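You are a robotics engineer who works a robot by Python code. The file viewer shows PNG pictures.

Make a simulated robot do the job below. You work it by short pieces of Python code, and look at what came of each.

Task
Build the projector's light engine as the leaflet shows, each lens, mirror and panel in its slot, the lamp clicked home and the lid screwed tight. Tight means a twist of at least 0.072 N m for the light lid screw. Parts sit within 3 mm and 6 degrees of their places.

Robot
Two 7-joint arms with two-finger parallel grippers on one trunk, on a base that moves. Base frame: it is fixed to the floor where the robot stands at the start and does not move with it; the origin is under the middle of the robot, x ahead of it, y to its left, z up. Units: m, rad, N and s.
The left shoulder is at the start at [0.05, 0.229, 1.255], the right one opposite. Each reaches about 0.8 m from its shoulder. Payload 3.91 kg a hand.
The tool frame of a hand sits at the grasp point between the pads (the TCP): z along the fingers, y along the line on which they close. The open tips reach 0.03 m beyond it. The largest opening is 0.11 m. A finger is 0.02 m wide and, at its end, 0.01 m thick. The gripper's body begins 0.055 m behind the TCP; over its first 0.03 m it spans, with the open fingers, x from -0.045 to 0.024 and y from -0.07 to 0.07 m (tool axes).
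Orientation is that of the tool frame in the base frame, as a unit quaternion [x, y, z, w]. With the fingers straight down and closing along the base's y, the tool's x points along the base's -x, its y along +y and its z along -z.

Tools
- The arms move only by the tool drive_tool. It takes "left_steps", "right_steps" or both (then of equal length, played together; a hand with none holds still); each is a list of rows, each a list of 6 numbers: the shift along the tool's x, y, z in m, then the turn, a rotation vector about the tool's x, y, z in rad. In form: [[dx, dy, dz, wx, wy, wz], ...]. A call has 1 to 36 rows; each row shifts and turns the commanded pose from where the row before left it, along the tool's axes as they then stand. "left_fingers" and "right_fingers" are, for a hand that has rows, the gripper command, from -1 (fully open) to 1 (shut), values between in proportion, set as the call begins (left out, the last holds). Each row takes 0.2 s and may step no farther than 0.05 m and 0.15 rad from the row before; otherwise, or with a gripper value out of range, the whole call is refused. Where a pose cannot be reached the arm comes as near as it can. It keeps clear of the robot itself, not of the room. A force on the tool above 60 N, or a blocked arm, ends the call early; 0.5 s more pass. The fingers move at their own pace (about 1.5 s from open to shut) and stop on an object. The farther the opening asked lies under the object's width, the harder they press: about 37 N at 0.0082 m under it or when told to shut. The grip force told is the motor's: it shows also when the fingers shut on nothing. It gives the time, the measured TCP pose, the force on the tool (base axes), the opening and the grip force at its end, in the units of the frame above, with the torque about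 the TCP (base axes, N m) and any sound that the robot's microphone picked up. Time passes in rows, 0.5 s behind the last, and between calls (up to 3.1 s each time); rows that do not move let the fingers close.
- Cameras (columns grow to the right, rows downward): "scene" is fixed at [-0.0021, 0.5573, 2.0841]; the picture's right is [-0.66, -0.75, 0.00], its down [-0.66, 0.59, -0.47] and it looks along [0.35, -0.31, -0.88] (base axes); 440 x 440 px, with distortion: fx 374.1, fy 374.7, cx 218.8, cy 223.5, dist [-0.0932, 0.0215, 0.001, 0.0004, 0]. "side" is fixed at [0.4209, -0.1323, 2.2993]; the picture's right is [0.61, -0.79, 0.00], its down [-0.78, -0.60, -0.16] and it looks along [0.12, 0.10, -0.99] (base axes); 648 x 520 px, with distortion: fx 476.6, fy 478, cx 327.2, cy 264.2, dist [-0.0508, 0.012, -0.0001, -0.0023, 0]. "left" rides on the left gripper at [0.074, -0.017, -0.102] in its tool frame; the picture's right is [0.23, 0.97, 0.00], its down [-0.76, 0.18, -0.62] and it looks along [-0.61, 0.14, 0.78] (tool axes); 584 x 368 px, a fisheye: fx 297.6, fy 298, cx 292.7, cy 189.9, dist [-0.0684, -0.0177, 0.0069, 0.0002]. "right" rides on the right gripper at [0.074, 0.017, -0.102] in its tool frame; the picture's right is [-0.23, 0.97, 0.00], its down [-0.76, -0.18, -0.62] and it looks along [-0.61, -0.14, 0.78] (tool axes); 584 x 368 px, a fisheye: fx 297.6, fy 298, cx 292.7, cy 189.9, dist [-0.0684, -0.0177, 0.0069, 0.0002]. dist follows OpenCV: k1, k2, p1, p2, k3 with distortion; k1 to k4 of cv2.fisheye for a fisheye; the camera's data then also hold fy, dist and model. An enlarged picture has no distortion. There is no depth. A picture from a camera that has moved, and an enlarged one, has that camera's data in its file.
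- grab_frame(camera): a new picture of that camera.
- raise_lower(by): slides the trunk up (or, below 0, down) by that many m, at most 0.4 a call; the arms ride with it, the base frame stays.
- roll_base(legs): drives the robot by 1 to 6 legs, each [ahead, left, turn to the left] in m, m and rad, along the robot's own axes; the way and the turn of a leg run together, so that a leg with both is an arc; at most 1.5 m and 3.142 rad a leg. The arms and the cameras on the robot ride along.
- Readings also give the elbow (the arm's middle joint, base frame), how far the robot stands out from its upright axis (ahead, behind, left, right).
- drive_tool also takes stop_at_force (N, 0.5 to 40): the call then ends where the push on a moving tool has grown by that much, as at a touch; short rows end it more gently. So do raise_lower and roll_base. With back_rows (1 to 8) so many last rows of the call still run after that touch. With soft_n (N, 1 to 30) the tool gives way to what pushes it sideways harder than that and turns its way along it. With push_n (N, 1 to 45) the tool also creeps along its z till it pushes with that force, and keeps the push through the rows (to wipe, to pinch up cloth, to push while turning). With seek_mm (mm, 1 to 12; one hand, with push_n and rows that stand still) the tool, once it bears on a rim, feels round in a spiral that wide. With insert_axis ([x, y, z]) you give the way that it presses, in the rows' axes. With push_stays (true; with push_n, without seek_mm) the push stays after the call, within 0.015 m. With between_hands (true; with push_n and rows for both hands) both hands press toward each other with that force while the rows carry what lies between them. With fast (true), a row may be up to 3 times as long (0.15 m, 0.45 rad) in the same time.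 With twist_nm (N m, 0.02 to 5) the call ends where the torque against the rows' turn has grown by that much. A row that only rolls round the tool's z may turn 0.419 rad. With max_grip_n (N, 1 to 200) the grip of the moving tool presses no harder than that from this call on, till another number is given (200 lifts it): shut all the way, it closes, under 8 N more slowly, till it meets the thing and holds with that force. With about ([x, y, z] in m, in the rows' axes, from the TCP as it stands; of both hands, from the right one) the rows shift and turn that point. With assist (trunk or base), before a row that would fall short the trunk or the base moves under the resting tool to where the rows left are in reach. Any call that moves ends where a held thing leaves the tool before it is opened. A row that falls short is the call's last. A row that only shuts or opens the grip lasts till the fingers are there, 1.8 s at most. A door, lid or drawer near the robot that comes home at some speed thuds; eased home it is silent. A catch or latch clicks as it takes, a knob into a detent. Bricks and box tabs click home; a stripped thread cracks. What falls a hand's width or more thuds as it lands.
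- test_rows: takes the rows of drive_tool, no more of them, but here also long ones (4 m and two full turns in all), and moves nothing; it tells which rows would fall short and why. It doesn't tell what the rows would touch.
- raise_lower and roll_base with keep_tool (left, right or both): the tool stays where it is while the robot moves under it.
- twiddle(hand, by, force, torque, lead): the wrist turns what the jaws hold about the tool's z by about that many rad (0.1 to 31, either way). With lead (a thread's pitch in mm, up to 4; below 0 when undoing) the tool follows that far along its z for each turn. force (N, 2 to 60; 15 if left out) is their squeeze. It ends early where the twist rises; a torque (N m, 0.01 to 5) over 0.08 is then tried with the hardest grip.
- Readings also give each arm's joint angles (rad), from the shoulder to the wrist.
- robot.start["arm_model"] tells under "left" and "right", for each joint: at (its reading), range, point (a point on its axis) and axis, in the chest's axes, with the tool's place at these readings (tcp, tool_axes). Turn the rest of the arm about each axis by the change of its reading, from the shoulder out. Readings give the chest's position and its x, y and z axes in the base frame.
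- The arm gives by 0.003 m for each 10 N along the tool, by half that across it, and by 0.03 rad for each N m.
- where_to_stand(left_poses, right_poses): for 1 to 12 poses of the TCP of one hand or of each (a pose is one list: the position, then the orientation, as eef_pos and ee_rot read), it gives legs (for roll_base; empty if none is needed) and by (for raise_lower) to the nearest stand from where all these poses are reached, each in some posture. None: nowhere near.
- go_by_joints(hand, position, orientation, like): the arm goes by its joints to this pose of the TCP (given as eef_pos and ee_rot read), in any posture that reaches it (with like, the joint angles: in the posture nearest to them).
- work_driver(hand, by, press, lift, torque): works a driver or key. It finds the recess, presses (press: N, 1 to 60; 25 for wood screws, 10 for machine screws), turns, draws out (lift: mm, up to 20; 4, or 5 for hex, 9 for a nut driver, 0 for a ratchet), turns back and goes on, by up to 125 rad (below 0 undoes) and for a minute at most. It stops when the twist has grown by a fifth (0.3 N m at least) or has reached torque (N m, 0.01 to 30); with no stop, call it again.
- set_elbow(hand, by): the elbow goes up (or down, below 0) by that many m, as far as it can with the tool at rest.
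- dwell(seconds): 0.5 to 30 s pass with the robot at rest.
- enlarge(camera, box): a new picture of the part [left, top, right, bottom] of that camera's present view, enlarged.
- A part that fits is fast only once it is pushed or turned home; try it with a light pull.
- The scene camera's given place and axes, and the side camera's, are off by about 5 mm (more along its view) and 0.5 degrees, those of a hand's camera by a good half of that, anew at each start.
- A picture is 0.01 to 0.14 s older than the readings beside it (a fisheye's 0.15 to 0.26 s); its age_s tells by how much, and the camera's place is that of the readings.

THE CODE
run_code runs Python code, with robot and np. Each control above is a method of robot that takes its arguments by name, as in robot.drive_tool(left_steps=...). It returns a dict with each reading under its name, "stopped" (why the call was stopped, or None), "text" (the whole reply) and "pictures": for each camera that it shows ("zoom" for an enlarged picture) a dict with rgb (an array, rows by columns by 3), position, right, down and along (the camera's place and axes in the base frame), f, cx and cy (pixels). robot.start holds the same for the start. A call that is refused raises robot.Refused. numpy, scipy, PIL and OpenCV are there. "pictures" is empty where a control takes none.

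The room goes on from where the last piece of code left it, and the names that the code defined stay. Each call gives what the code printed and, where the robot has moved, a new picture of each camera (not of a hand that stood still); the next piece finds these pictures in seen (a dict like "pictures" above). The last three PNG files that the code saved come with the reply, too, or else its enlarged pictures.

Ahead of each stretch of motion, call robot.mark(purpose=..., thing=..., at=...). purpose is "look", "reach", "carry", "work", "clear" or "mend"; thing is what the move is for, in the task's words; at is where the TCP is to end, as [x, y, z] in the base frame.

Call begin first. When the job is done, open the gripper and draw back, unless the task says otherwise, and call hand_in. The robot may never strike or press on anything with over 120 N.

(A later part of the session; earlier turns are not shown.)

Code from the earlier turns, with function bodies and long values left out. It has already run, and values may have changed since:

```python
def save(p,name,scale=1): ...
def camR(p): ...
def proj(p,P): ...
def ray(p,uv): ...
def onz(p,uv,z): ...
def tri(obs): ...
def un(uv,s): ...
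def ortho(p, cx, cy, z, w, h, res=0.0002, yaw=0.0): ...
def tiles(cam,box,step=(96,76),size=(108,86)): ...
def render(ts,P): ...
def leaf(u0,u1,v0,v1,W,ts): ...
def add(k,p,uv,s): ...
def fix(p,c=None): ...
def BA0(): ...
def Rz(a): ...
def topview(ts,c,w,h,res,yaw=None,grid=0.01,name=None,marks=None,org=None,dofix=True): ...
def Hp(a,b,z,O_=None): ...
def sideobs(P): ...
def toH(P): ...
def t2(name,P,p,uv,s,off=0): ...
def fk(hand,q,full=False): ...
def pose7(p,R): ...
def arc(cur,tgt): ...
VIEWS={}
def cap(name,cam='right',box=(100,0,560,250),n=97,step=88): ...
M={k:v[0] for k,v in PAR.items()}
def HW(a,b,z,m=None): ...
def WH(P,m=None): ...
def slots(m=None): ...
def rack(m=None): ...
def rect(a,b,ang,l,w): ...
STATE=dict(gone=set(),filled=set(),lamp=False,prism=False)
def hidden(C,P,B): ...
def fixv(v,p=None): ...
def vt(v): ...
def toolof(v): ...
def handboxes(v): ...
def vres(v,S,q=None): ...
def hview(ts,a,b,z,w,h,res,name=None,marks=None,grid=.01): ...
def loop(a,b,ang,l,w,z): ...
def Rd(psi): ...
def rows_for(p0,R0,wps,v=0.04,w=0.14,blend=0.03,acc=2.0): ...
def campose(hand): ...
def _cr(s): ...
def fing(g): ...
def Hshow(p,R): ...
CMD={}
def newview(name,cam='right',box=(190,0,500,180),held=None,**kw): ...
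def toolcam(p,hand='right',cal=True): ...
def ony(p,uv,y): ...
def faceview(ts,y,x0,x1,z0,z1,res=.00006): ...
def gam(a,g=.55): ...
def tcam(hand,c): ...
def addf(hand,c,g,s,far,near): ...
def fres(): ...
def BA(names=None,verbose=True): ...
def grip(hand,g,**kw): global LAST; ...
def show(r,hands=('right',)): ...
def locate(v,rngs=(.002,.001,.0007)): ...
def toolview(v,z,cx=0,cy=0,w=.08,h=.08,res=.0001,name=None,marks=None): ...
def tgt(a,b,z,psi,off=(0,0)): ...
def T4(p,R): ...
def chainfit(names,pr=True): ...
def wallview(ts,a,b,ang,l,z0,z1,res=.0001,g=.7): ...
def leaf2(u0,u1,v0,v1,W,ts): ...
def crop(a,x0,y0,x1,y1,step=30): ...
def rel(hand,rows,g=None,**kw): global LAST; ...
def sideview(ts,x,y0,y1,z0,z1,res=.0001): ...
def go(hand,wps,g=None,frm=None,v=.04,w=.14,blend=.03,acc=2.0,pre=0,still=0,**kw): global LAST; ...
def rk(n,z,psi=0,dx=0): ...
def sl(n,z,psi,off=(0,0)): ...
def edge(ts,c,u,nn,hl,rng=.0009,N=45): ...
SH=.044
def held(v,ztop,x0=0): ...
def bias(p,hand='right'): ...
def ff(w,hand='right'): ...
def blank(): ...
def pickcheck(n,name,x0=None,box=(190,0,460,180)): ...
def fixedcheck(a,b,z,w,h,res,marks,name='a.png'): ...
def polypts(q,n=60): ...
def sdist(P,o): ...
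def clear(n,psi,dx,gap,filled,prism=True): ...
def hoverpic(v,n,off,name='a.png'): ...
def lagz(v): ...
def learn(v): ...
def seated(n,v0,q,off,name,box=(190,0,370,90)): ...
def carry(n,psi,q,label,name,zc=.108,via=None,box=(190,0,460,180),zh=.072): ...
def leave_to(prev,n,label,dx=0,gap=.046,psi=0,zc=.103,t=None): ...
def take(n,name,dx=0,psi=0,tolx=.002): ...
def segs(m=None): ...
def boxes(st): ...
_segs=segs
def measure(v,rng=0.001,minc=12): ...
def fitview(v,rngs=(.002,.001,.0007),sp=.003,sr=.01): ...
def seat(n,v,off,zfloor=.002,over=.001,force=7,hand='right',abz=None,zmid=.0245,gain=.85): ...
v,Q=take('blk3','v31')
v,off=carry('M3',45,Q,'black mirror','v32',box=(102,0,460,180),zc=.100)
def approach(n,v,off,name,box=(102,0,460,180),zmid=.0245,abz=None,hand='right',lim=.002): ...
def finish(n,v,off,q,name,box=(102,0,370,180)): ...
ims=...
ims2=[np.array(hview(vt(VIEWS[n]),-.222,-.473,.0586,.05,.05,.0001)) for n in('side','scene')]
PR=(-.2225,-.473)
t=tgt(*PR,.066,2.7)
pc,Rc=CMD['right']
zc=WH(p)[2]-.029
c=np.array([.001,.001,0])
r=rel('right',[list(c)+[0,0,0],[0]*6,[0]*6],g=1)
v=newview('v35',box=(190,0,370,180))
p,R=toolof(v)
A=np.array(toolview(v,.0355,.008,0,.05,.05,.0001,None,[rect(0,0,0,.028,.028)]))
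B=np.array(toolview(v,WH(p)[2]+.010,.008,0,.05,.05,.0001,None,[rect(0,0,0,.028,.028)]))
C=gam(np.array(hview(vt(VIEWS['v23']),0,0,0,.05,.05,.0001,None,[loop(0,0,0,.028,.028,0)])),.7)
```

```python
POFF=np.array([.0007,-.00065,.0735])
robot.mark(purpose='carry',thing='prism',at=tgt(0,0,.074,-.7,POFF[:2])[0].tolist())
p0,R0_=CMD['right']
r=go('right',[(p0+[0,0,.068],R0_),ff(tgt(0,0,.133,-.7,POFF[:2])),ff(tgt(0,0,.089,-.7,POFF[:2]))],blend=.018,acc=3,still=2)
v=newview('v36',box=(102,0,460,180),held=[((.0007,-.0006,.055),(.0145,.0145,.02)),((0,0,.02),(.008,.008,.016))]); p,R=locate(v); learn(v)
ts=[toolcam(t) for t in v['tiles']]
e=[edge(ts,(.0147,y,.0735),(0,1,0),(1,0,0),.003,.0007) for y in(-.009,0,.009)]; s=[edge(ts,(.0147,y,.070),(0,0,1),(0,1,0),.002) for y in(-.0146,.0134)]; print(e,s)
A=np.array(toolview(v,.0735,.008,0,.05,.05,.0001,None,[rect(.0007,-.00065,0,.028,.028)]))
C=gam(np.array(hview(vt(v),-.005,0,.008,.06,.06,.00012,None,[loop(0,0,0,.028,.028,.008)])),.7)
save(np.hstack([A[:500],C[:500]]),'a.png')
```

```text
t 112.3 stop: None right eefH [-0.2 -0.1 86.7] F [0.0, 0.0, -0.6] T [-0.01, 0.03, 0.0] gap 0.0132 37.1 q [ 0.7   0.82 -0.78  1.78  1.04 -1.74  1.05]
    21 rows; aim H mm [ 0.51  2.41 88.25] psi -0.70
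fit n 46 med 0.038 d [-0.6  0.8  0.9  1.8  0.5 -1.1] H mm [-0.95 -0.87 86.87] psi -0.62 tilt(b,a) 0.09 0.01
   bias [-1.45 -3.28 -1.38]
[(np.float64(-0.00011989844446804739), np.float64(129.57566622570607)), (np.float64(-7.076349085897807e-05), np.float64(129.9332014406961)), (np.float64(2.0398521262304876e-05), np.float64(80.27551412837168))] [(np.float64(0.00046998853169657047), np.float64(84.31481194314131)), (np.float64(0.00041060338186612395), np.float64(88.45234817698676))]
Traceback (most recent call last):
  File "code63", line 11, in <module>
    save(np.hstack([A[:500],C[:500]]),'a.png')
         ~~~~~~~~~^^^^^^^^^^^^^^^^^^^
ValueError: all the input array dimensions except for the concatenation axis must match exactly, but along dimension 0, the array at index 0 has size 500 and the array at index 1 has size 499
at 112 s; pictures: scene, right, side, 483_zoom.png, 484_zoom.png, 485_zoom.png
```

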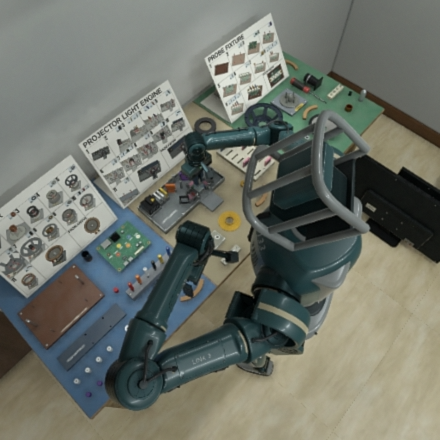

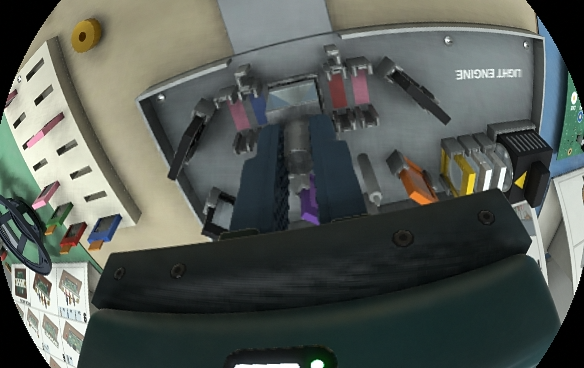

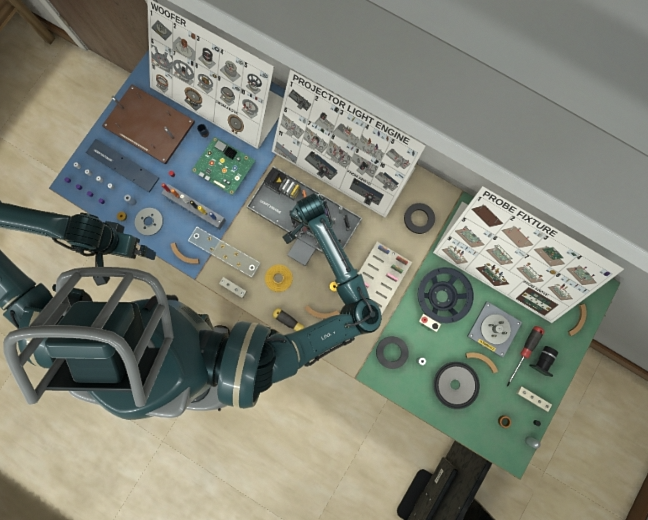

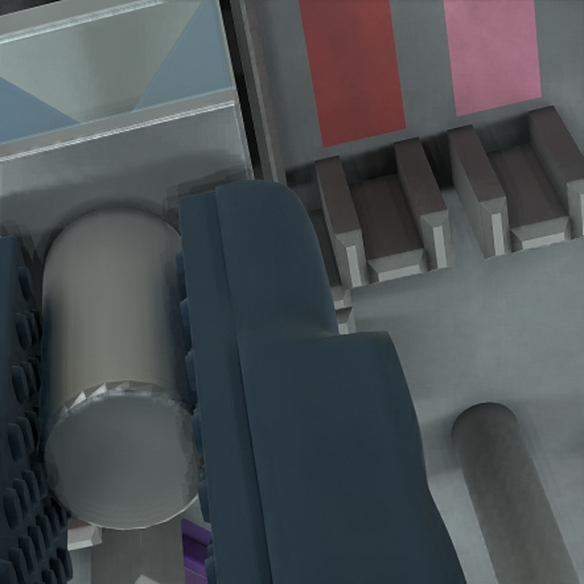

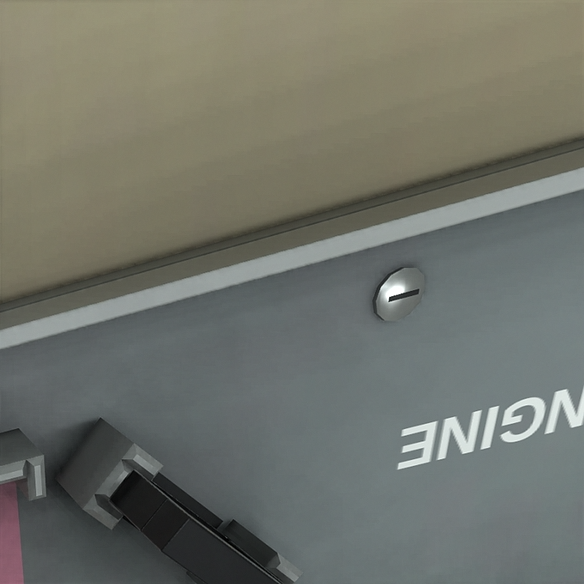

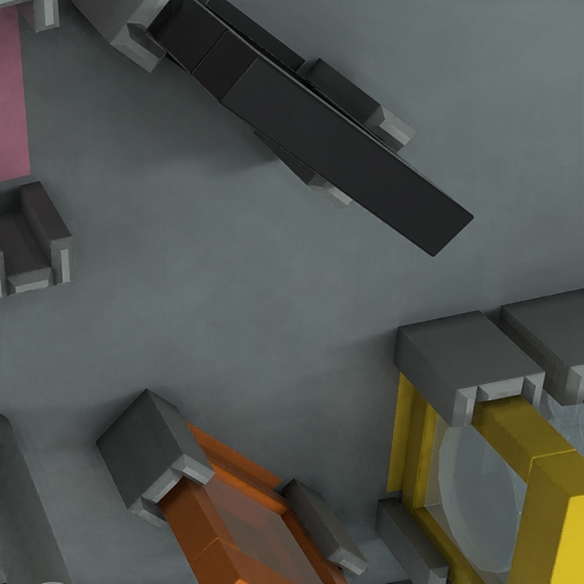

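```python
def hs(L):
    h=min(len(x) for x in L); return np.hstack([np.array(x)[:h] for x in L])
L_=[np.array(x) for x in(A,C)]
POFF=np.array([.00065,-.00016,.0735])
r=seat(None,v,POFF,zfloor=.0005,abz=(0,0),zmid=.0115)
v=newview('v37',box=(102,0,460,180),held=v['held']); p,R=locate(v); print('prism bottom',WH(p+R@POFF)*1000)
save(hs([gam(np.array(hview(vt(v),-.005,0,.008,.06,.06,.00012,None,[loop(0,0,0,.028,.028,.008)])),.7),sideview([toolcam(t) for t in v['tiles']],.0147,-.025,.025,.03,.08)]),'a.png')
```

```text
bottom H [-1.71 -1.   13.37] shift [  1.71   1.   -13.37]
t 113.7 stop: None right eefH [ 0.3  1.2 74.8] F [-2.7, -0.8, 2.9] T [0.0, 0.09, -0.01] gap 0.0132 37.3 q [ 0.69  0.81 -0.8   1.75  1.02 -1.71  1.04]
    4 rows; aim H mm [ 1.97  3.26 74.38] psi -0.70
fit n 45 med 0.034 d [ 1.2 -0.2  0.9  1.1  6.5  0. ] H mm [ 1.96  0.17 75.61] psi -0.54 tilt(b,a) 0.19 0.08
prism bottom [1.06   0.1146 2.1097]
at 114 s; pictures: scene, right, side, a.png
```

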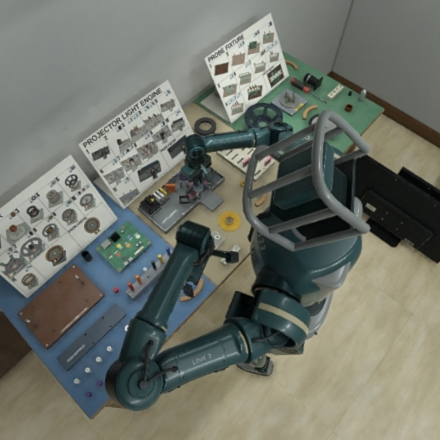

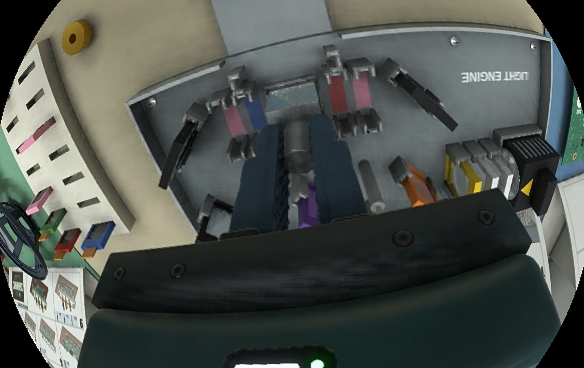

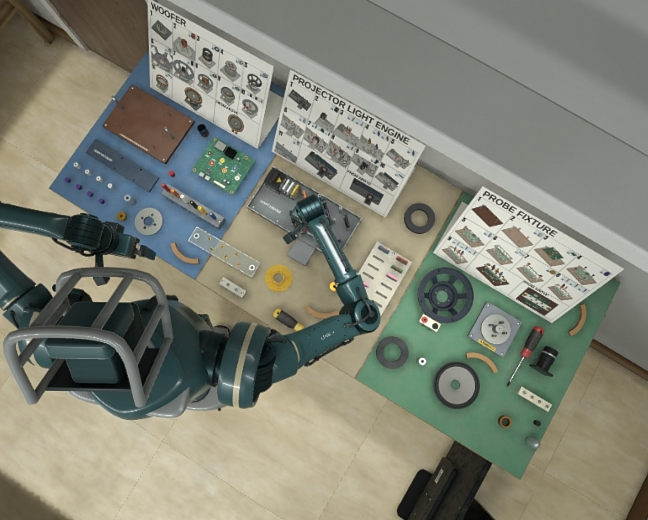

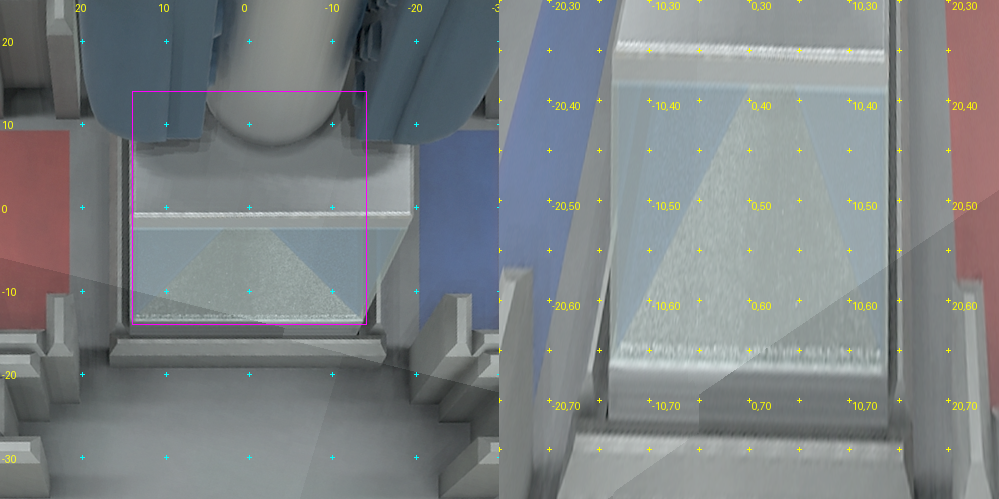

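```python
def hoverpic(v,n,off,name='a.png'):
    p,R=toolof(v); a,b,g=slots()[n]; ang=np.arctan2(-R[1,0],-R[0,0])-M['yaw']
    save(hs([sideview([toolcam(t) for t in v['tiles']],off[0]+.003,-.025,.025,.025,.075),gam(np.array(hview(vt(v),a-.012*np.cos(ang),b-.012*np.sin(ang),.020,.07,.07,.00014,None,[loop(*x,.036,.006,.020) for x in slots().values()])),.7)]),name)
STATE['prism']=True
leave_to('prism','red','red panel',gap=.048,zc=.115)
v,Q=take('red','v38')
v,off=carry('R',90,Q,'red panel','v39',box=(102,0,460,180),zc=.124); hoverpic(v,'R',off)
```

```text
t 114.5 stop: None right eefH [ 1.5  1.1 72.8] F [0.7, 0.6, 0.2] T [-0.03, 0.01, 0.01] gap 0.048 0.0 q [ 0.69  0.81 -0.8   1.75  1.02 -1.71  1.03]
t 117.4 stop: None right eefH [  59.9 -276.7   58.6] F [-0.1, -0.4, 0.4] T [0.03, -0.01, 0.01] gap 0.048 0.0 q [ 0.46  1.25 -0.61  1.34  1.32 -1.39  0.32]
    14 rows; aim H mm [  59.46 -275.65   57.14] psi 0.00
fit n 28 med 0.044 d [-1.1 -0.4  2.3  3.3  4.7 -1.3] H mm [  60.56 -277.05   61.27] psi 0.08 tilt(b,a) 0.10 0.30
   err [-0.4   0.07 -3.27]
t 118.3 stop: None right eefH [  59.6 -276.2   58.5] F [-0.1, -0.2, 0.4] T [-0.01, -0.02, -0.03] gap 0.0348 36.9 q [ 0.46  1.25 -0.61  1.35  1.32 -1.39  0.32]
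fit n 24 med 0.023 d [-0.3 -1.5  0.5  1.4  2.7  1.2] H mm [  59.94 -276.55   58.72] psi 0.14 tilt(b,a) 0.10 0.12
   bias [ 0.48 -0.9   1.58]
   slide top in tool [-0.25 -0.6  19.03]
   top edges -0.16 76 -0.4 28
t 122.4 stop: None right eefH [ 3.2 25.7 91.7] F [0.3, 0.6, 0.0] T [0.02, -0.03, 0.01] gap 0.0348 37.4 q [ 0.82  0.78 -0.91  1.74  1.08 -1.72 -0.47]
    20 rows; aim H mm [ 0.93 29.64 91.31] psi 90.00
fit n 48 med 0.033 d [ 0.6  0.2  1.2 -0.6  4.2  1.5] H mm [ 3.16 27.48 93.56] psi 90.22 tilt(b,a) 0.00 0.11
   bias [ 2.24 -2.16  0.74]
   held: bottom [(np.float64(-0.16), 37), (np.float64(-0.18), 49), (np.float64(-0.19), 50)] sides [(np.float64(-0.09), 71), (np.float64(-0.07), 52)] -> off -0.43 -0.08
at 122 s; pictures: scene, right, side, a.png
```

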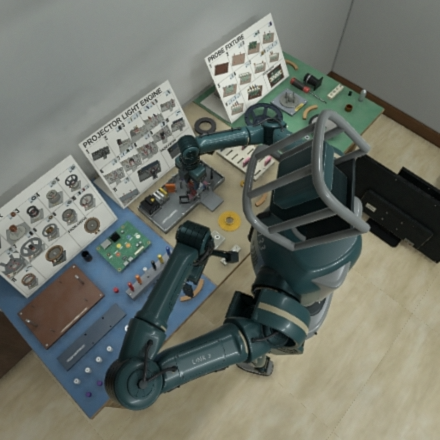

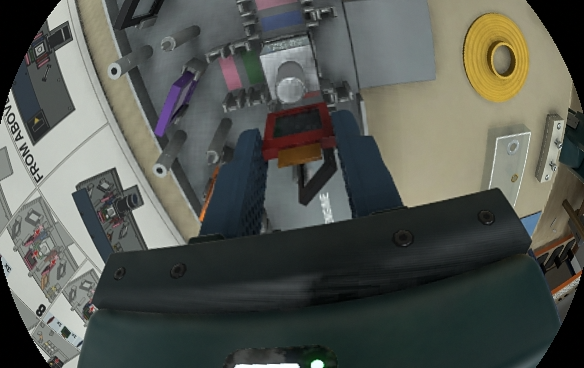

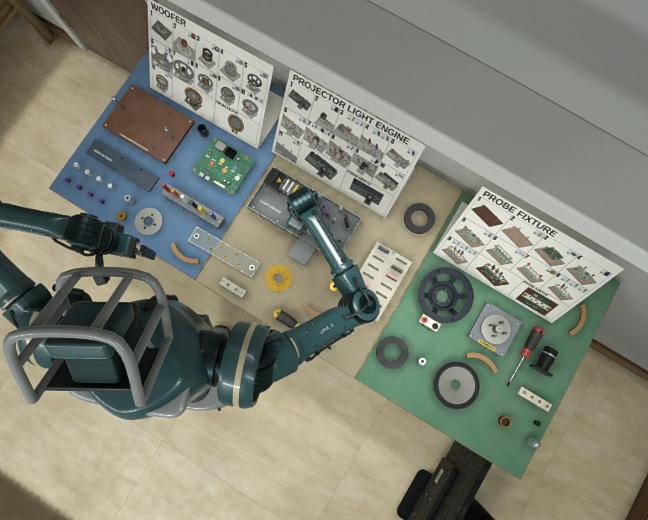

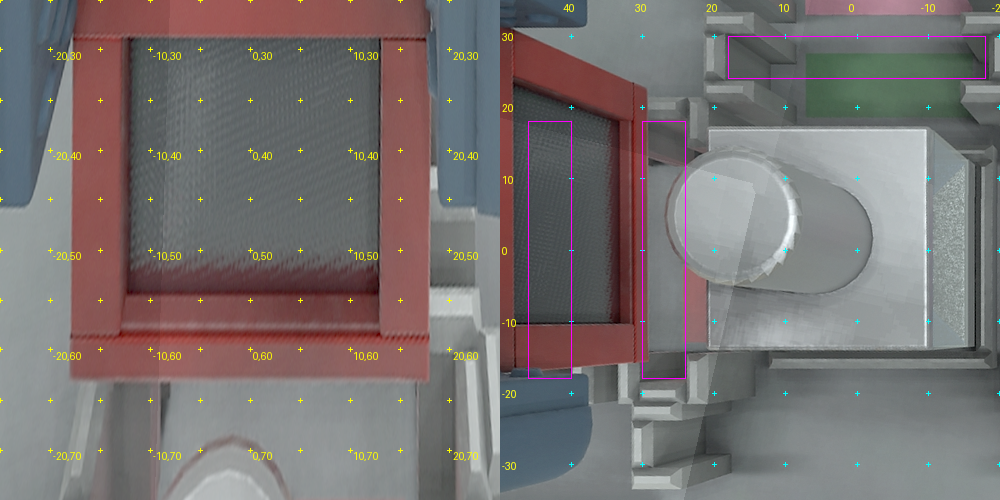

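```python
finish('R',v,off,Q,'v40')
leave_to('red panel','blue','blue panel',gap=.046,zc=.112)
v,Q=take('blue','v41')
v,off=carry('B',90,Q,'blue panel','v42',box=(102,0,460,180),zc=.106); hoverpic(v,'B',off)
```

```text
t 123.5 stop: None right eefH [-1.9 28.8 88.1] F [0.1, -0.5, -0.1] T [0.02, 0.03, 0.0] gap 0.0348 37.1 q [ 0.8   0.78 -0.91  1.75  1.07 -1.71 -0.46]
    5 rows; aim H mm [-1.82 28.75 87.29] psi 90.00
fit n 46 med 0.034 d [ 0.9 -0.5  0.3 -0.9  2.1  0.8] H mm [-1.16 27.51 88.58] psi 90.14 tilt(b,a) -0.07 0.10
   bias [ 0.67 -1.24  1.29]
   bottom H [-1.   28.05 25.55] shift [  1.    -1.06 -25.55]
t 125.1 stop: None right eefH [-0.8 26.5 64.9] F [2.1, -1.9, 3.0] T [-0.12, -0.05, -0.01] gap 0.0348 37.0 q [ 0.77  0.77 -0.93  1.72  1.03 -1.66 -0.48]
    7 rows; aim H mm [-0.97 27.86 62.74] psi 90.00
fit n 37 med 0.025 d [ 1.3 -0.4  2.7  2.   5.7 -1.2] H mm [ 0.05 26.37 66.93] psi 90.13 tilt(b,a) -0.09 0.15
   top of slide [ 0.16 26.67 45.56] slot 0 27.0
t 125.8 stop: None right eefH [-1.7 27.4 61.5] F [-0.5, 0.2, 0.7] T [-0.02, 0.0, 0.02] gap 0.046 0.0 q [ 0.77  0.77 -0.93  1.71  1.03 -1.66 -0.48]
t 129.9 stop: None right eefH [  58.4 -213.5   58.3] F [-0.2, -0.1, -0.5] T [0.05, -0.01, -0.01] gap 0.046 0.0 q [ 0.5   1.16 -0.61  1.45  1.23 -1.46  0.47]
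    18 rows; aim H mm [  59.4  -211.76   56.7 ] psi 0.00
fit n 16 med 0.048 d [-0.6  0.4 -0.4 -1.   0.4 -0.2] H mm [  58.87 -211.82   57.98] psi 0.44 tilt(b,a) -0.10 0.08
   err [1.29 1.3  0.02]
t 130.6 stop: None right eefH [  59.2 -214.2   58.2] F [-0.3, 2.2, 0.5] T [0.14, -0.04, -0.03] gap 0.0348 37.0 q [ 0.5   1.17 -0.6   1.45  1.23 -1.46  0.46]
fit n 20 med 0.016 d [-0.1  0.5  0.  -0.5  0.9  0.2] H mm [  59.   -214.39   58.63] psi 0.43 tilt(b,a) -0.02 0.42
   bias [-0.4  -1.65  1.92]
   slide top in tool [-1.15  1.12 18.95]
   top edges -0.89 3 -0.86 5
t 134.5 stop: None right eefH [ -0.7 -26.1  91.3] F [0.9, 0.3, 0.4] T [0.01, 0.01, -0.01] gap 0.0348 37.2 q [ 0.72  0.93 -0.83  1.81  1.11 -1.69 -0.55]
    19 rows; aim H mm [ -0.01 -26.19  90.94] psi 90.00
fit n 50 med 0.047 d [ 0.8  0.2  0.2 -2.6  4.4  1.1] H mm [ -0.06 -26.64  92.05] psi 90.28 tilt(b,a) 0.16 -0.29
   bias [-0.04 -0.46  1.11]
   held: bottom [(np.float64(-0.59), 52), (np.float64(-0.63), 58), (np.float64(-0.68), 60)] sides [(np.float64(-0.01), 46), (np.float64(0.11), 54)] -> off -1.79 0.05
at 135 s; pictures: scene, right, side, a.png
```

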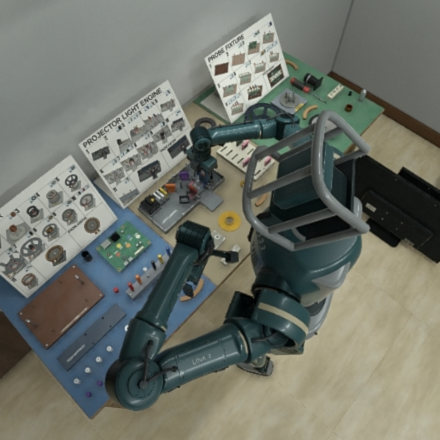

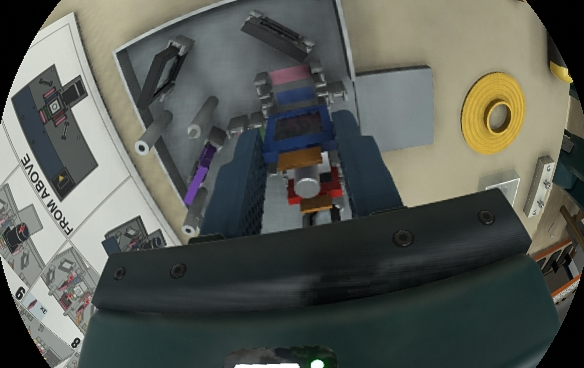

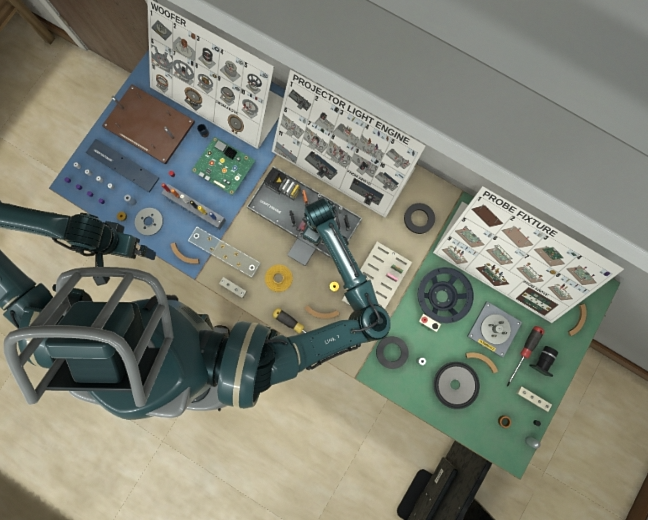

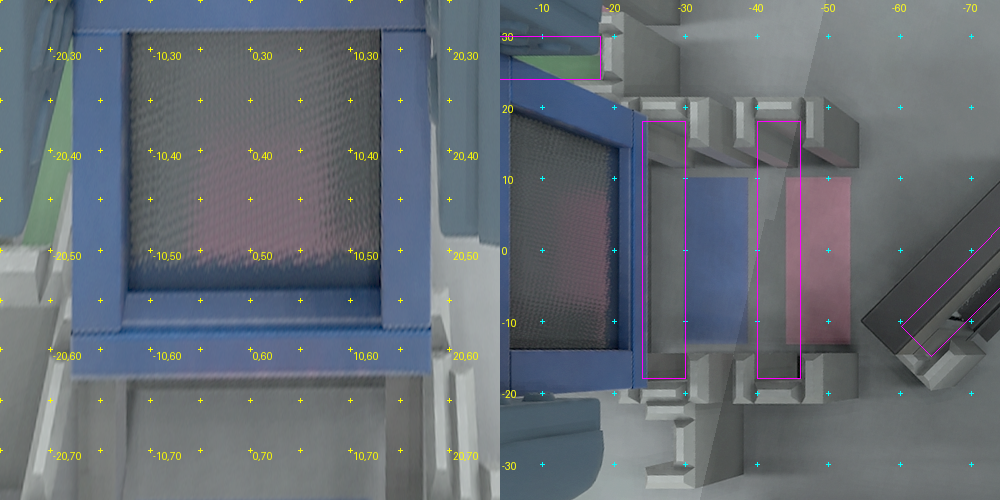

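```python
def held(v,ztop,x0=0):
    ts=[toolcam(t,v['cam']) for t in v['tiles']]; zb=ztop+SH
    for it in range(2):
        e=[edge(ts,(x0+.0029,y,zb),(0,1,0),(1,0,0),.004) for y in(-.008,0,.008)]; x0=x0+np.median([a for a,_ in e])
    dx=x0; s=[edge(ts,(dx+.0029,y,zb-.008),(0,0,1),(0,1,0),.005) for y in(-.0179,.0179)]
    dy=(s[0][0]+s[1][0])/2
    print('   held: bottom',[(round(float(a)*1000,2),int(c)) for a,c in e],'sides',[(round(float(a)*1000,2),int(c)) for a,c in s],'-> off',round(dx*1000,2),round(dy*1000,2))
    return np.array([dx,dy,zb])
finish('B',v,off,Q,'v43')
leave_to('blue panel','green','green panel',gap=.046,zc=.112,dx=.005)
v,Q=take('green','v44',dx=.005,tolx=.001)
print(clear('G',0,Q[0],.044,STATE['filled']))
v,off=carry('G',0,Q,'green panel','v45',box=(102,0,460,180),zc=.112); hoverpic(v,'G',off)
```

```text
bottom H [ -0.29 -25.18  29.1 ] shift [  0.29  -1.82 -29.1 ]
t 136.3 stop: None right eefH [  1.2 -29.   64.2] F [0.5, -0.9, 0.0] T [0.02, 0.02, -0.02] gap 0.0348 37.2 q [ 0.68  0.92 -0.85  1.77  1.08 -1.62 -0.57]
    7 rows; aim H mm [  0.24 -27.73  62.85] psi 90.00
fit n 43 med 0.054 d [ 0.7 -0.   1.9 -1.4  4.2  0.4] H mm [  1.1  -28.85  66.04] psi 90.20 tilt(b,a) 0.15 -0.06
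   top of slide [  1.   -27.72  45.24] slot 0 -27.0
t 136.9 stop: None right eefH [  1.2 -29.1  64. ] F [0.2, -0.3, 0.4] T [0.0, -0.01, -0.01] gap 0.0461 0.0 q [ 0.68  0.92 -0.85  1.77  1.08 -1.62 -0.57]
t 140.7 stop: None right eefH [  35.6 -277.7   60.1] F [-0.2, -0.5, 0.7] T [-0.02, 0.03, 0.0] gap 0.0461 0.0 q [ 0.35  1.35 -0.59  1.46  1.38 -1.32  0.37]
    18 rows; aim H mm [  34.71 -275.97   56.62] psi 0.00
fit n 11 med 0.097 d [ 0.9 -0.4 -2.5 -0.2  0.5 -0.1] H mm [  37.1  -276.28   56.63] psi 0.12 tilt(b,a) 0.04 0.16
   err [-1.93  0.84  1.37]
t 141.4 stop: None right eefH [  33.1 -277.8   60.3] F [1.0, -0.8, 0.2] T [-0.02, -0.04, 0.02] gap 0.0348 37.0 q [ 0.34  1.36 -0.59  1.47  1.39 -1.31  0.38]
fit n 20 med 0.024 d [-0.6 -0.   0.9  0.5  2.6 -0.9] H mm [  33.61 -278.01   59.85] psi 0.13 tilt(b,a) -0.03 0.15
   bias [ 0.35 -2.04  3.24]
   slide top in tool [ 3.46  0.85 20.16]
   top edges 0.03 79 -0.15 34
R 2.2
t 144.6 stop: None right eefH [29.8 -0.5 91.6] F [-0.5, -1.2, 0.2] T [0.01, 0.0, 0.0] gap 0.0348 36.9 q [ 0.76  0.78 -0.78  1.66  1.03 -1.75  0.96]
    15 rows; aim H mm [30.21  1.96 91.75] psi 0.00
fit n 60 med 0.068 d [-1.1 -0.8  1.2  1.4  0.5  0.3] H mm [29.67  0.1  92.75] psi 0.11 tilt(b,a) -0.13 0.15
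   bias [-0.55 -1.87 -0.18]
   held: bottom [(0.22, 50), (-0.0, 58), (-0.03, 58)] sides [(0.1, 59), (0.1, 36)] -> off 3.54 0.1
at 145 s; pictures: scene, right, side, a.png
```

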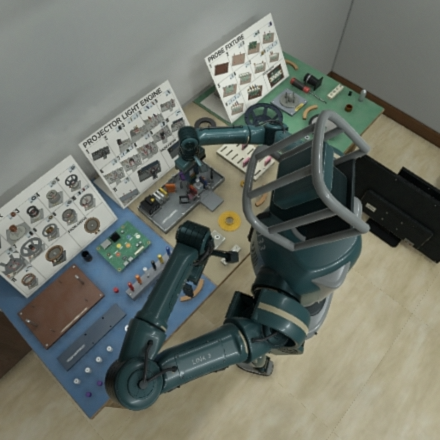

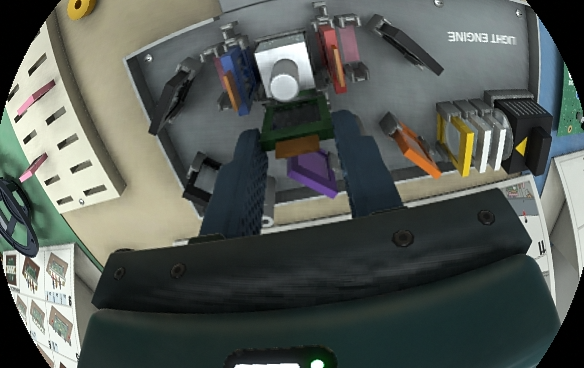

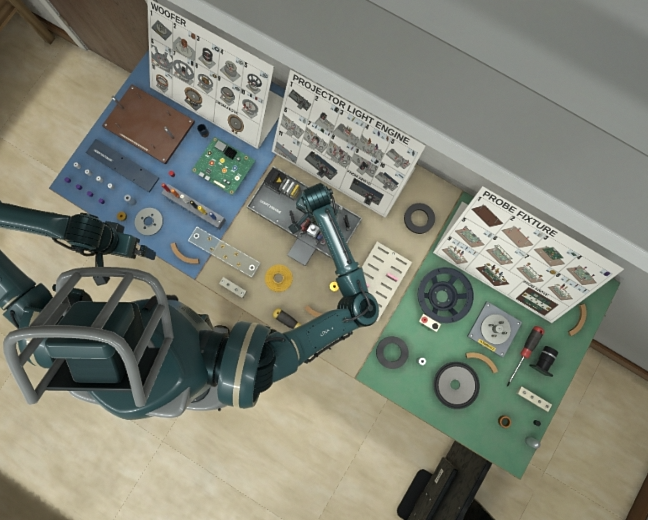

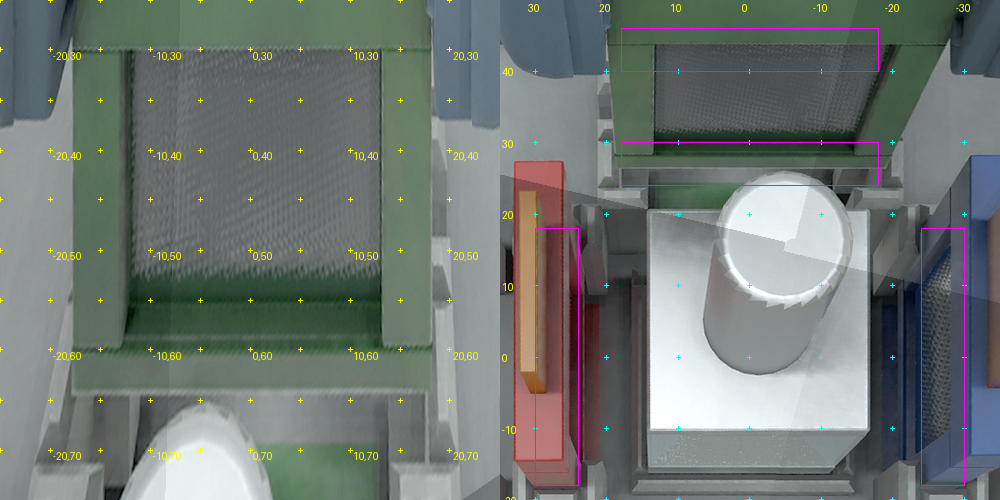

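```python
def segs(m=None):
    m=m or M; S=_segs(m)
    for n,(a,b,g) in rack(m).items():
        q=[HW(x[0],x[1],m['zr'],m) for x in rect(a,b,g,.037,.007)]
        for i in range(4): S['e'+n,i]=(q[i],q[(i+1)%4])
    return S
_hid=hidden
finish('G',v,off,Q,'v46')
leave_to('green panel','pk1','pink polarizer',gap=.046,zc=.108,dx=-.002)
v,Q=take('pk1','v47',dx=-.002,tolx=.0012)
print(clear('K3',0,Q[0],.044,STATE['filled']))
v,off=carry('K3',0,Q,'pink polarizer','v48',box=(102,0,460,180),zc=.112); hoverpic(v,'K3',off)
```

```text
bottom H [26.28  0.35 27.4 ] shift [  0.72  -0.35 -27.4 ]
t 146.4 stop: None right eefH [30.7  0.3 65.9] F [-0.4, -0.4, -0.5] T [-0.04, 0.04, -0.07] gap 0.0348 37.2 q [ 0.73  0.76 -0.8   1.61  1.   -1.69  0.94]
    7 rows; aim H mm [30.82  1.66 65.35] psi 0.00
fit n 35 med 0.028 d [-0.4  0.8  1.4  1.5  1.3 -1.6] H mm [31.    0.03 67.76] psi 0.12 tilt(b,a) -0.06 0.13
   top of slide [27.56  0.17 45.99] slot 27.0 0
t 147.0 stop: None right eefH [30.8  0.3 65.8] F [0.7, 0.4, -0.1] T [0.02, 0.02, 0.0] gap 0.0456 0.1 q [ 0.73  0.76 -0.79  1.61  1.   -1.69  0.94]
t 149.8 stop: None right eefH [  -3.8 -278.4   60.3] F [-0.4, -0.5, -0.2] T [0.03, 0.0, 0.0] gap 0.0456 0.0 q [ 0.22  1.52 -0.64  1.62  1.49 -1.16  0.45]
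    13 rows; aim H mm [  -2.5  -275.52   56.4 ] psi 0.00
fit n 79 med 0.028 d [-0.9 -0.4  2.3  2.   1.2 -0.7] H mm [  -2.5  -278.51   61.48] psi 0.14 tilt(b,a) 0.07 0.26
   err [ 0.66 -1.39 -3.48]
t 150.8 stop: None right eefH [  -2.  -277.1   60.5] F [-0.6, 0.4, -0.7] T [-0.03, 0.03, -0.01] gap 0.0347 37.4 q [ 0.22  1.51 -0.63  1.62  1.48 -1.16  0.45]
fit n 74 med 0.026 d [ 0.3 -0.1 -0.3  1.  -0.9 -0.9] H mm [  -2.63 -277.65   59.85] psi 0.13 tilt(b,a) 0.04 0.08
   bias [-0.13 -3.16  3.44]
   slide top in tool [-2.81  0.49 20.16]
   top edges -0.49 30 -0.25 16
G 4.0
t 153.9 stop: None right eefH [39.8 -1.1 93.3] F [-0.1, 0.2, 0.2] T [0.02, 0.0, -0.02] gap 0.0347 36.7 q [ 0.76  0.75 -0.75  1.61  1.01 -1.76  0.92]
    15 rows; aim H mm [40.35  1.95 92.03] psi 0.00
fit n 75 med 0.061 d [ 0.   0.1  1.2  1.5  1.4 -1.2] H mm [40.52 -0.6  93.77] psi 0.11 tilt(b,a) -0.06 0.05
   bias [ 0.16 -2.55  1.74]
   held: bottom [(-0.01, 47), (0.0, 52), (0.0, 41)] sides [(0.69, 22), (0.31, 39)] -> off -2.4 0.5
at 154 s; pictures: scene, right, side, a.png
```

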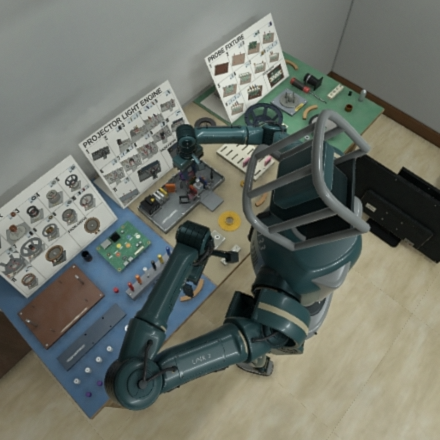

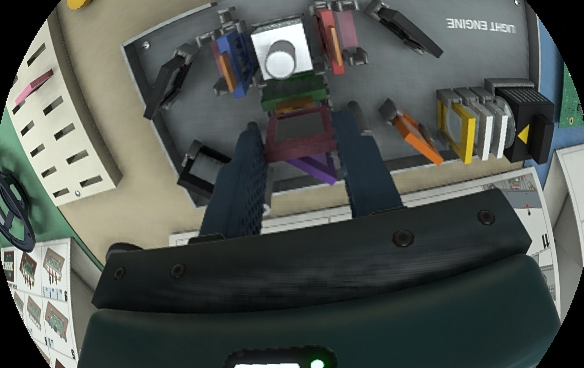

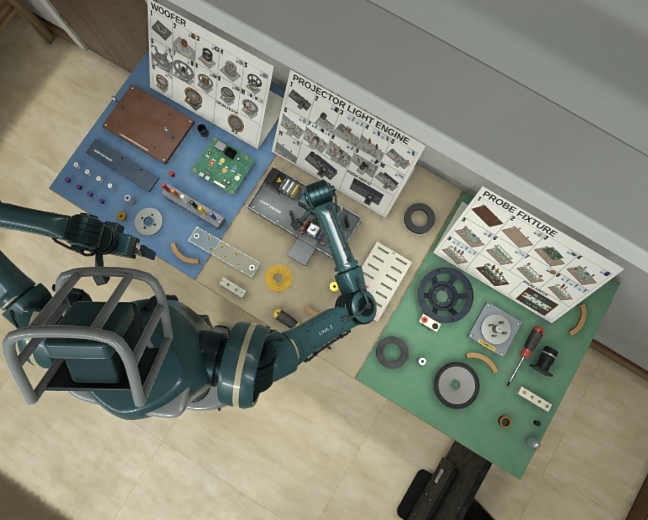

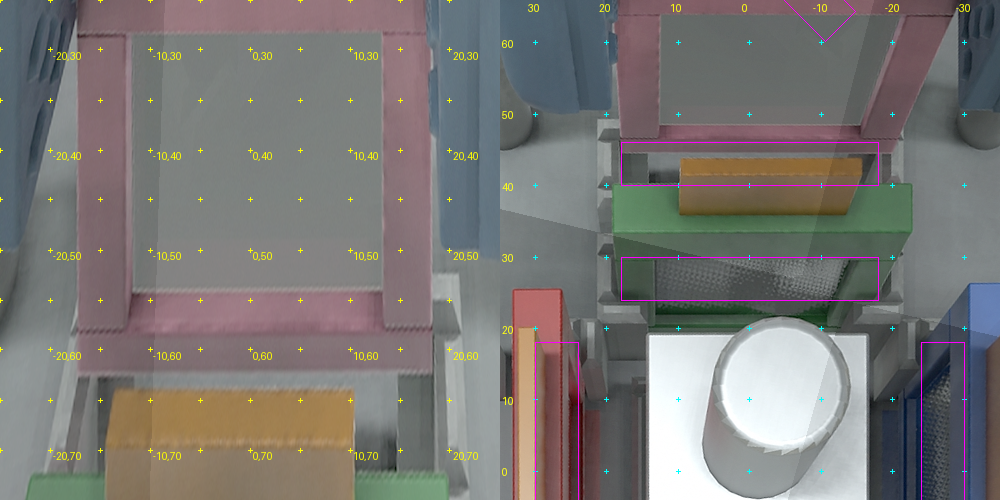

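```python
def held(v,ztop,x0=0,rng=.0007):
    ts=[toolcam(t,v['cam']) for t in v['tiles']]; zb=ztop+SH
    e=[edge(ts,(x0+.0029,y,zb),(0,1,0),(1,0,0),.003,rng) for y in(-.0115,0,.012)]; dx=x0+np.median([a for a,_ in e])
    s=[edge(ts,(dx+.0029,y,zb-.008),(0,0,1),(0,1,0),.005) for y in(-.0179,.0179)]
    dy=(s[0][0]+s[1][0])/2
    print('   held: bottom',[(round(float(a)*1000,2),int(c)) for a,c in e],'sides',[(round(float(a)*1000,2),int(c)) for a,c in s],'-> off',round(dx*1000,2),round(dy*1000,2))
    return np.array([dx,dy,zb])
off=held(v,Q[2],-.0032,.0005); assert abs(off[0]+.0031)<.0003
finish('K3',v,off,Q,'v49')
leave_to('pink polarizer','pk2','pink polarizer',gap=.046,zc=.108,dx=.001)
v,Q=take('pk2','v50',dx=.001,tolx=.0015)
print(clear('K1',90,Q[0],.046,STATE['filled']))
v,off=carry('K1',90,Q,'pink polarizer','v51',box=(102,0,460,180),zc=.124); hoverpic(v,'K1',off)
```

```text
held: bottom [(0.03, 28), (0.03, 44), (-0.03, 40)] sides [(0.36, 24), (0.36, 34)] -> off -3.17 0.36
   bottom H [43.75 -0.18 29.62] shift [ -0.75   0.18 -29.62]
t 155.8 stop: stopped in row 7 (right hand): the force on the tool changed by as much as was asked; the commanded pose now lies on the row's line, as far along as the tool got right eefH [40.2  0.6 75.4] F [-0.1, -1.3, 1.6] T [-0.05, 0.03, -0.01] gap 0.0347 36.7 q [ 0.74  0.74 -0.76  1.58  0.99 -1.72  0.91]
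    stopped in row 7 (right hand): the force on the tool changed by as much as was asked; the commanded pose now lies on the row's line, as far along as the tool got
    7 rows; aim H mm [39.72  2.1  63.41] psi 0.00
fit n 47 med 0.049 d [ 0.6  0.4 -0.6  3.   1.9 -0.1] H mm [40.08 -0.25 75.45] psi 0.17 tilt(b,a) -0.02 0.07
   top of slide [42.9   0.14 55.29] slot 43.0 0
Traceback (most recent call last):
  File "code69", line 10, in <module>
    finish('K3',v,off,Q,'v49')
    ~~~~~~^^^^^^^^^^^^^^^^^^^^
  File "code60", line 11, in finish
    assert not r['stopped'] and abs(top[2]-.046)<.0015
           ^^^^^^^^^^^^^^^^^^^^^^^^^^^^^^^^^^^^^^^^^^^
AssertionError
at 156 s; pictures: scene, right, side, 631_zoom.png, 632_zoom.png, 633_zoom.png
```

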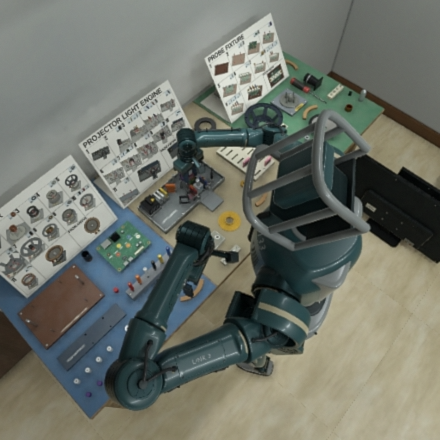

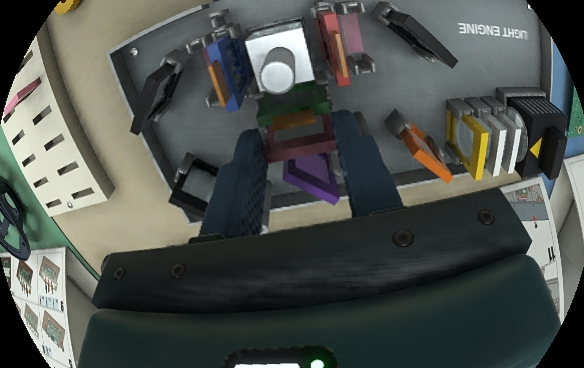

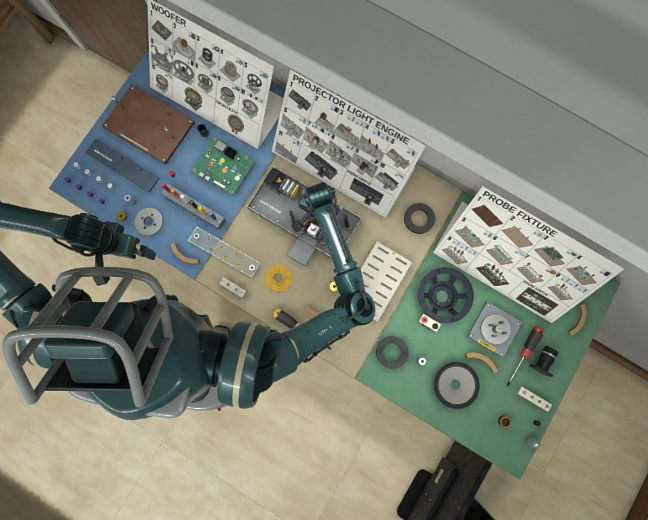

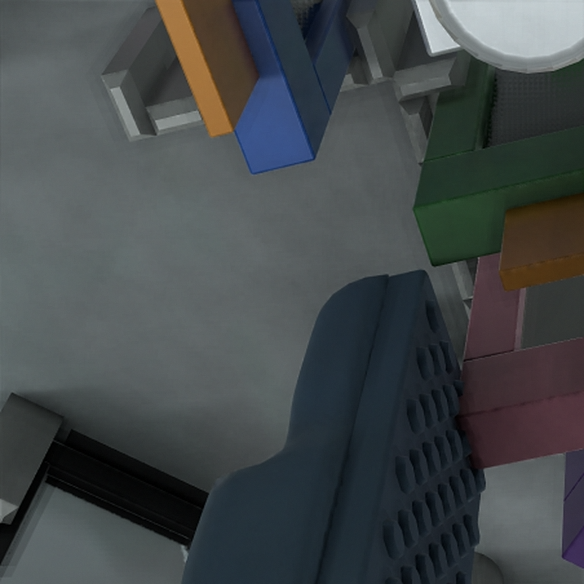

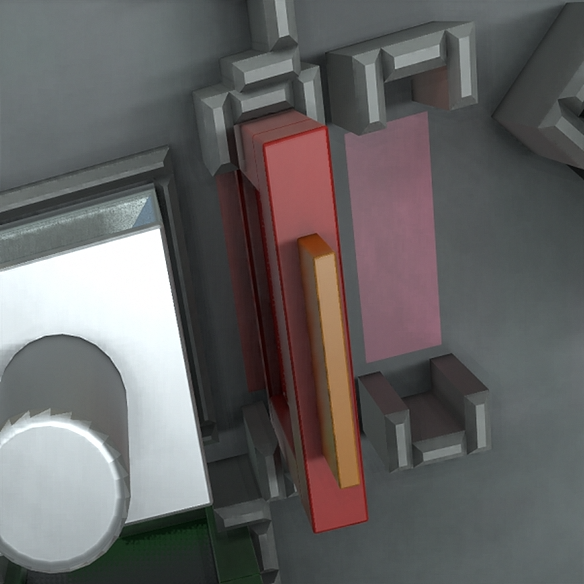

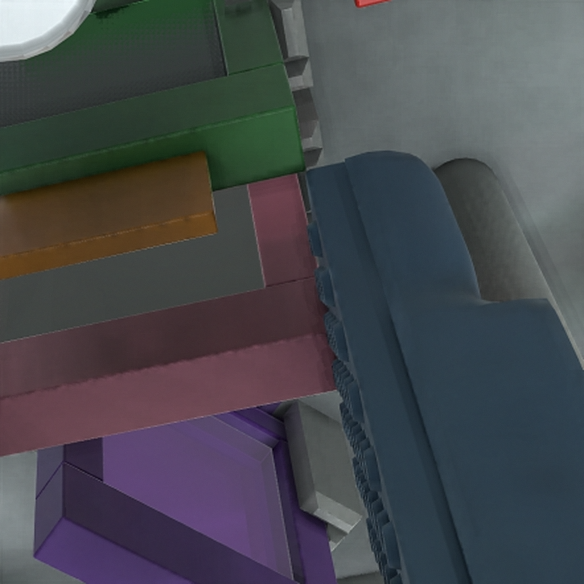

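```python
v=VIEWS['v49']; p,R=toolof(v)
fm=[[p+R@np.array([x,s*y,.030]) for x,y in((.00975,.01735),(-.00975,.01735),(-.00975,.028),(.00975,.028),(.00975,.01735))] for s in(-1,1)]
save(gam(np.array(hview(vt(v),.033,0,.0458,.06,.03,.00005,None,fm+[loop(*slots()['G'],.036,.006,.0458)],grid=.005)),.7),'a.png')
```

```text
at 156 s; pictures: a.png
```

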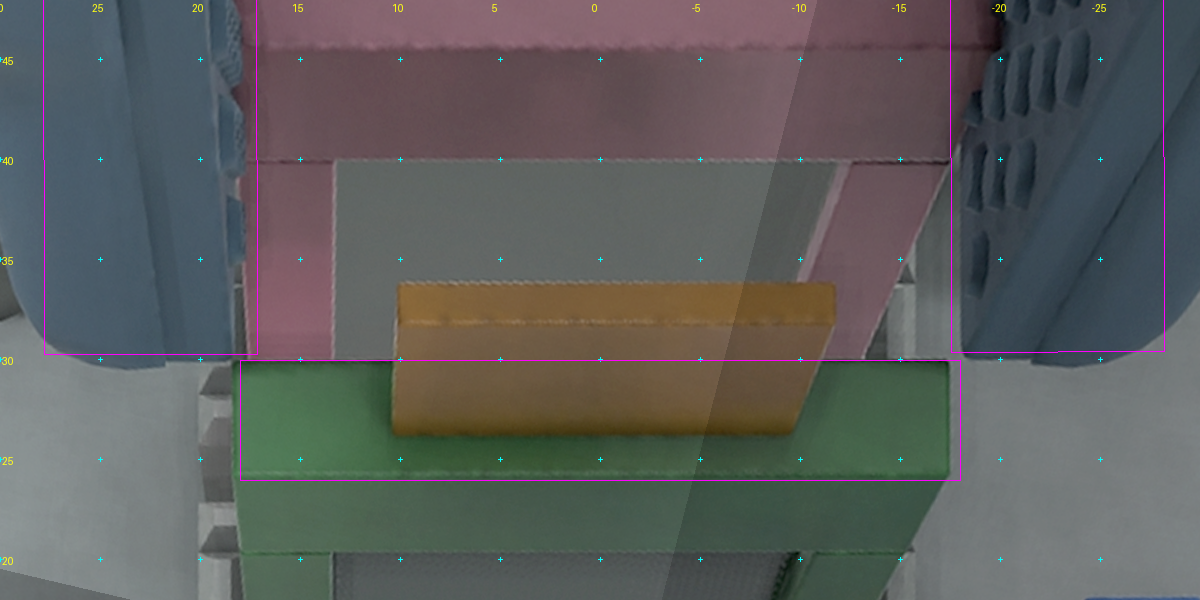

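```python
robot.mark(purpose='mend',thing='pink polarizer',at=sl('K3',.066,0,(-.003,0))[0].tolist())
CMD['right']=(HW(.03972,.0021,.075),Rd(0))
r=go('right',[(HW(.0410,.0021,.0758),Rd(0)),(HW(.0410,.0021,.0735),Rd(0)),(HW(.0408,.0021,.0635),Rd(0))],v=.002,blend=.0003,acc=1,stop_at_force=6)
v,top=seated('K3',v,Q,off,'v52',box=(102,0,460,180)); p,R=toolof(v)
save(gam(np.array(hview(vt(v),.035,0,.0458,.06,.03,.00007,None,[loop(*slots()[k],.036,.006,.0458) for k in('G','K3')],grid=.005)),.7),'a.png')
```

```text
t 157.2 stop: stopped in row 4 (right hand): the force on the tool changed by as much as was asked; the commanded pose now lies on the row's line, as far along as the tool got right eefH [40.8  0.8 75.3] F [-1.8, -1.3, 1.4] T [-0.06, 0.09, -0.02] gap 0.0347 36.9 q [ 0.74  0.73 -0.76  1.57  0.99 -1.73  0.9 ]
    stopped in row 4 (right hand): the force on the tool changed by as much as was asked; the commanded pose now lies on the row's line, as far along as the tool got
    8 rows; aim H mm [40.8  2.1 63.5] psi 0.00
fit n 54 med 0.055 d [-1.   0.   0.2  0.3  1.2 -1. ] H mm [40.57  0.33 75.28] psi 0.11 tilt(b,a) 0.41 -0.14
   top of slide [43.23  0.64 55.1 ] slot 43.0 0
at 157 s; pictures: scene, side, a.png
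```

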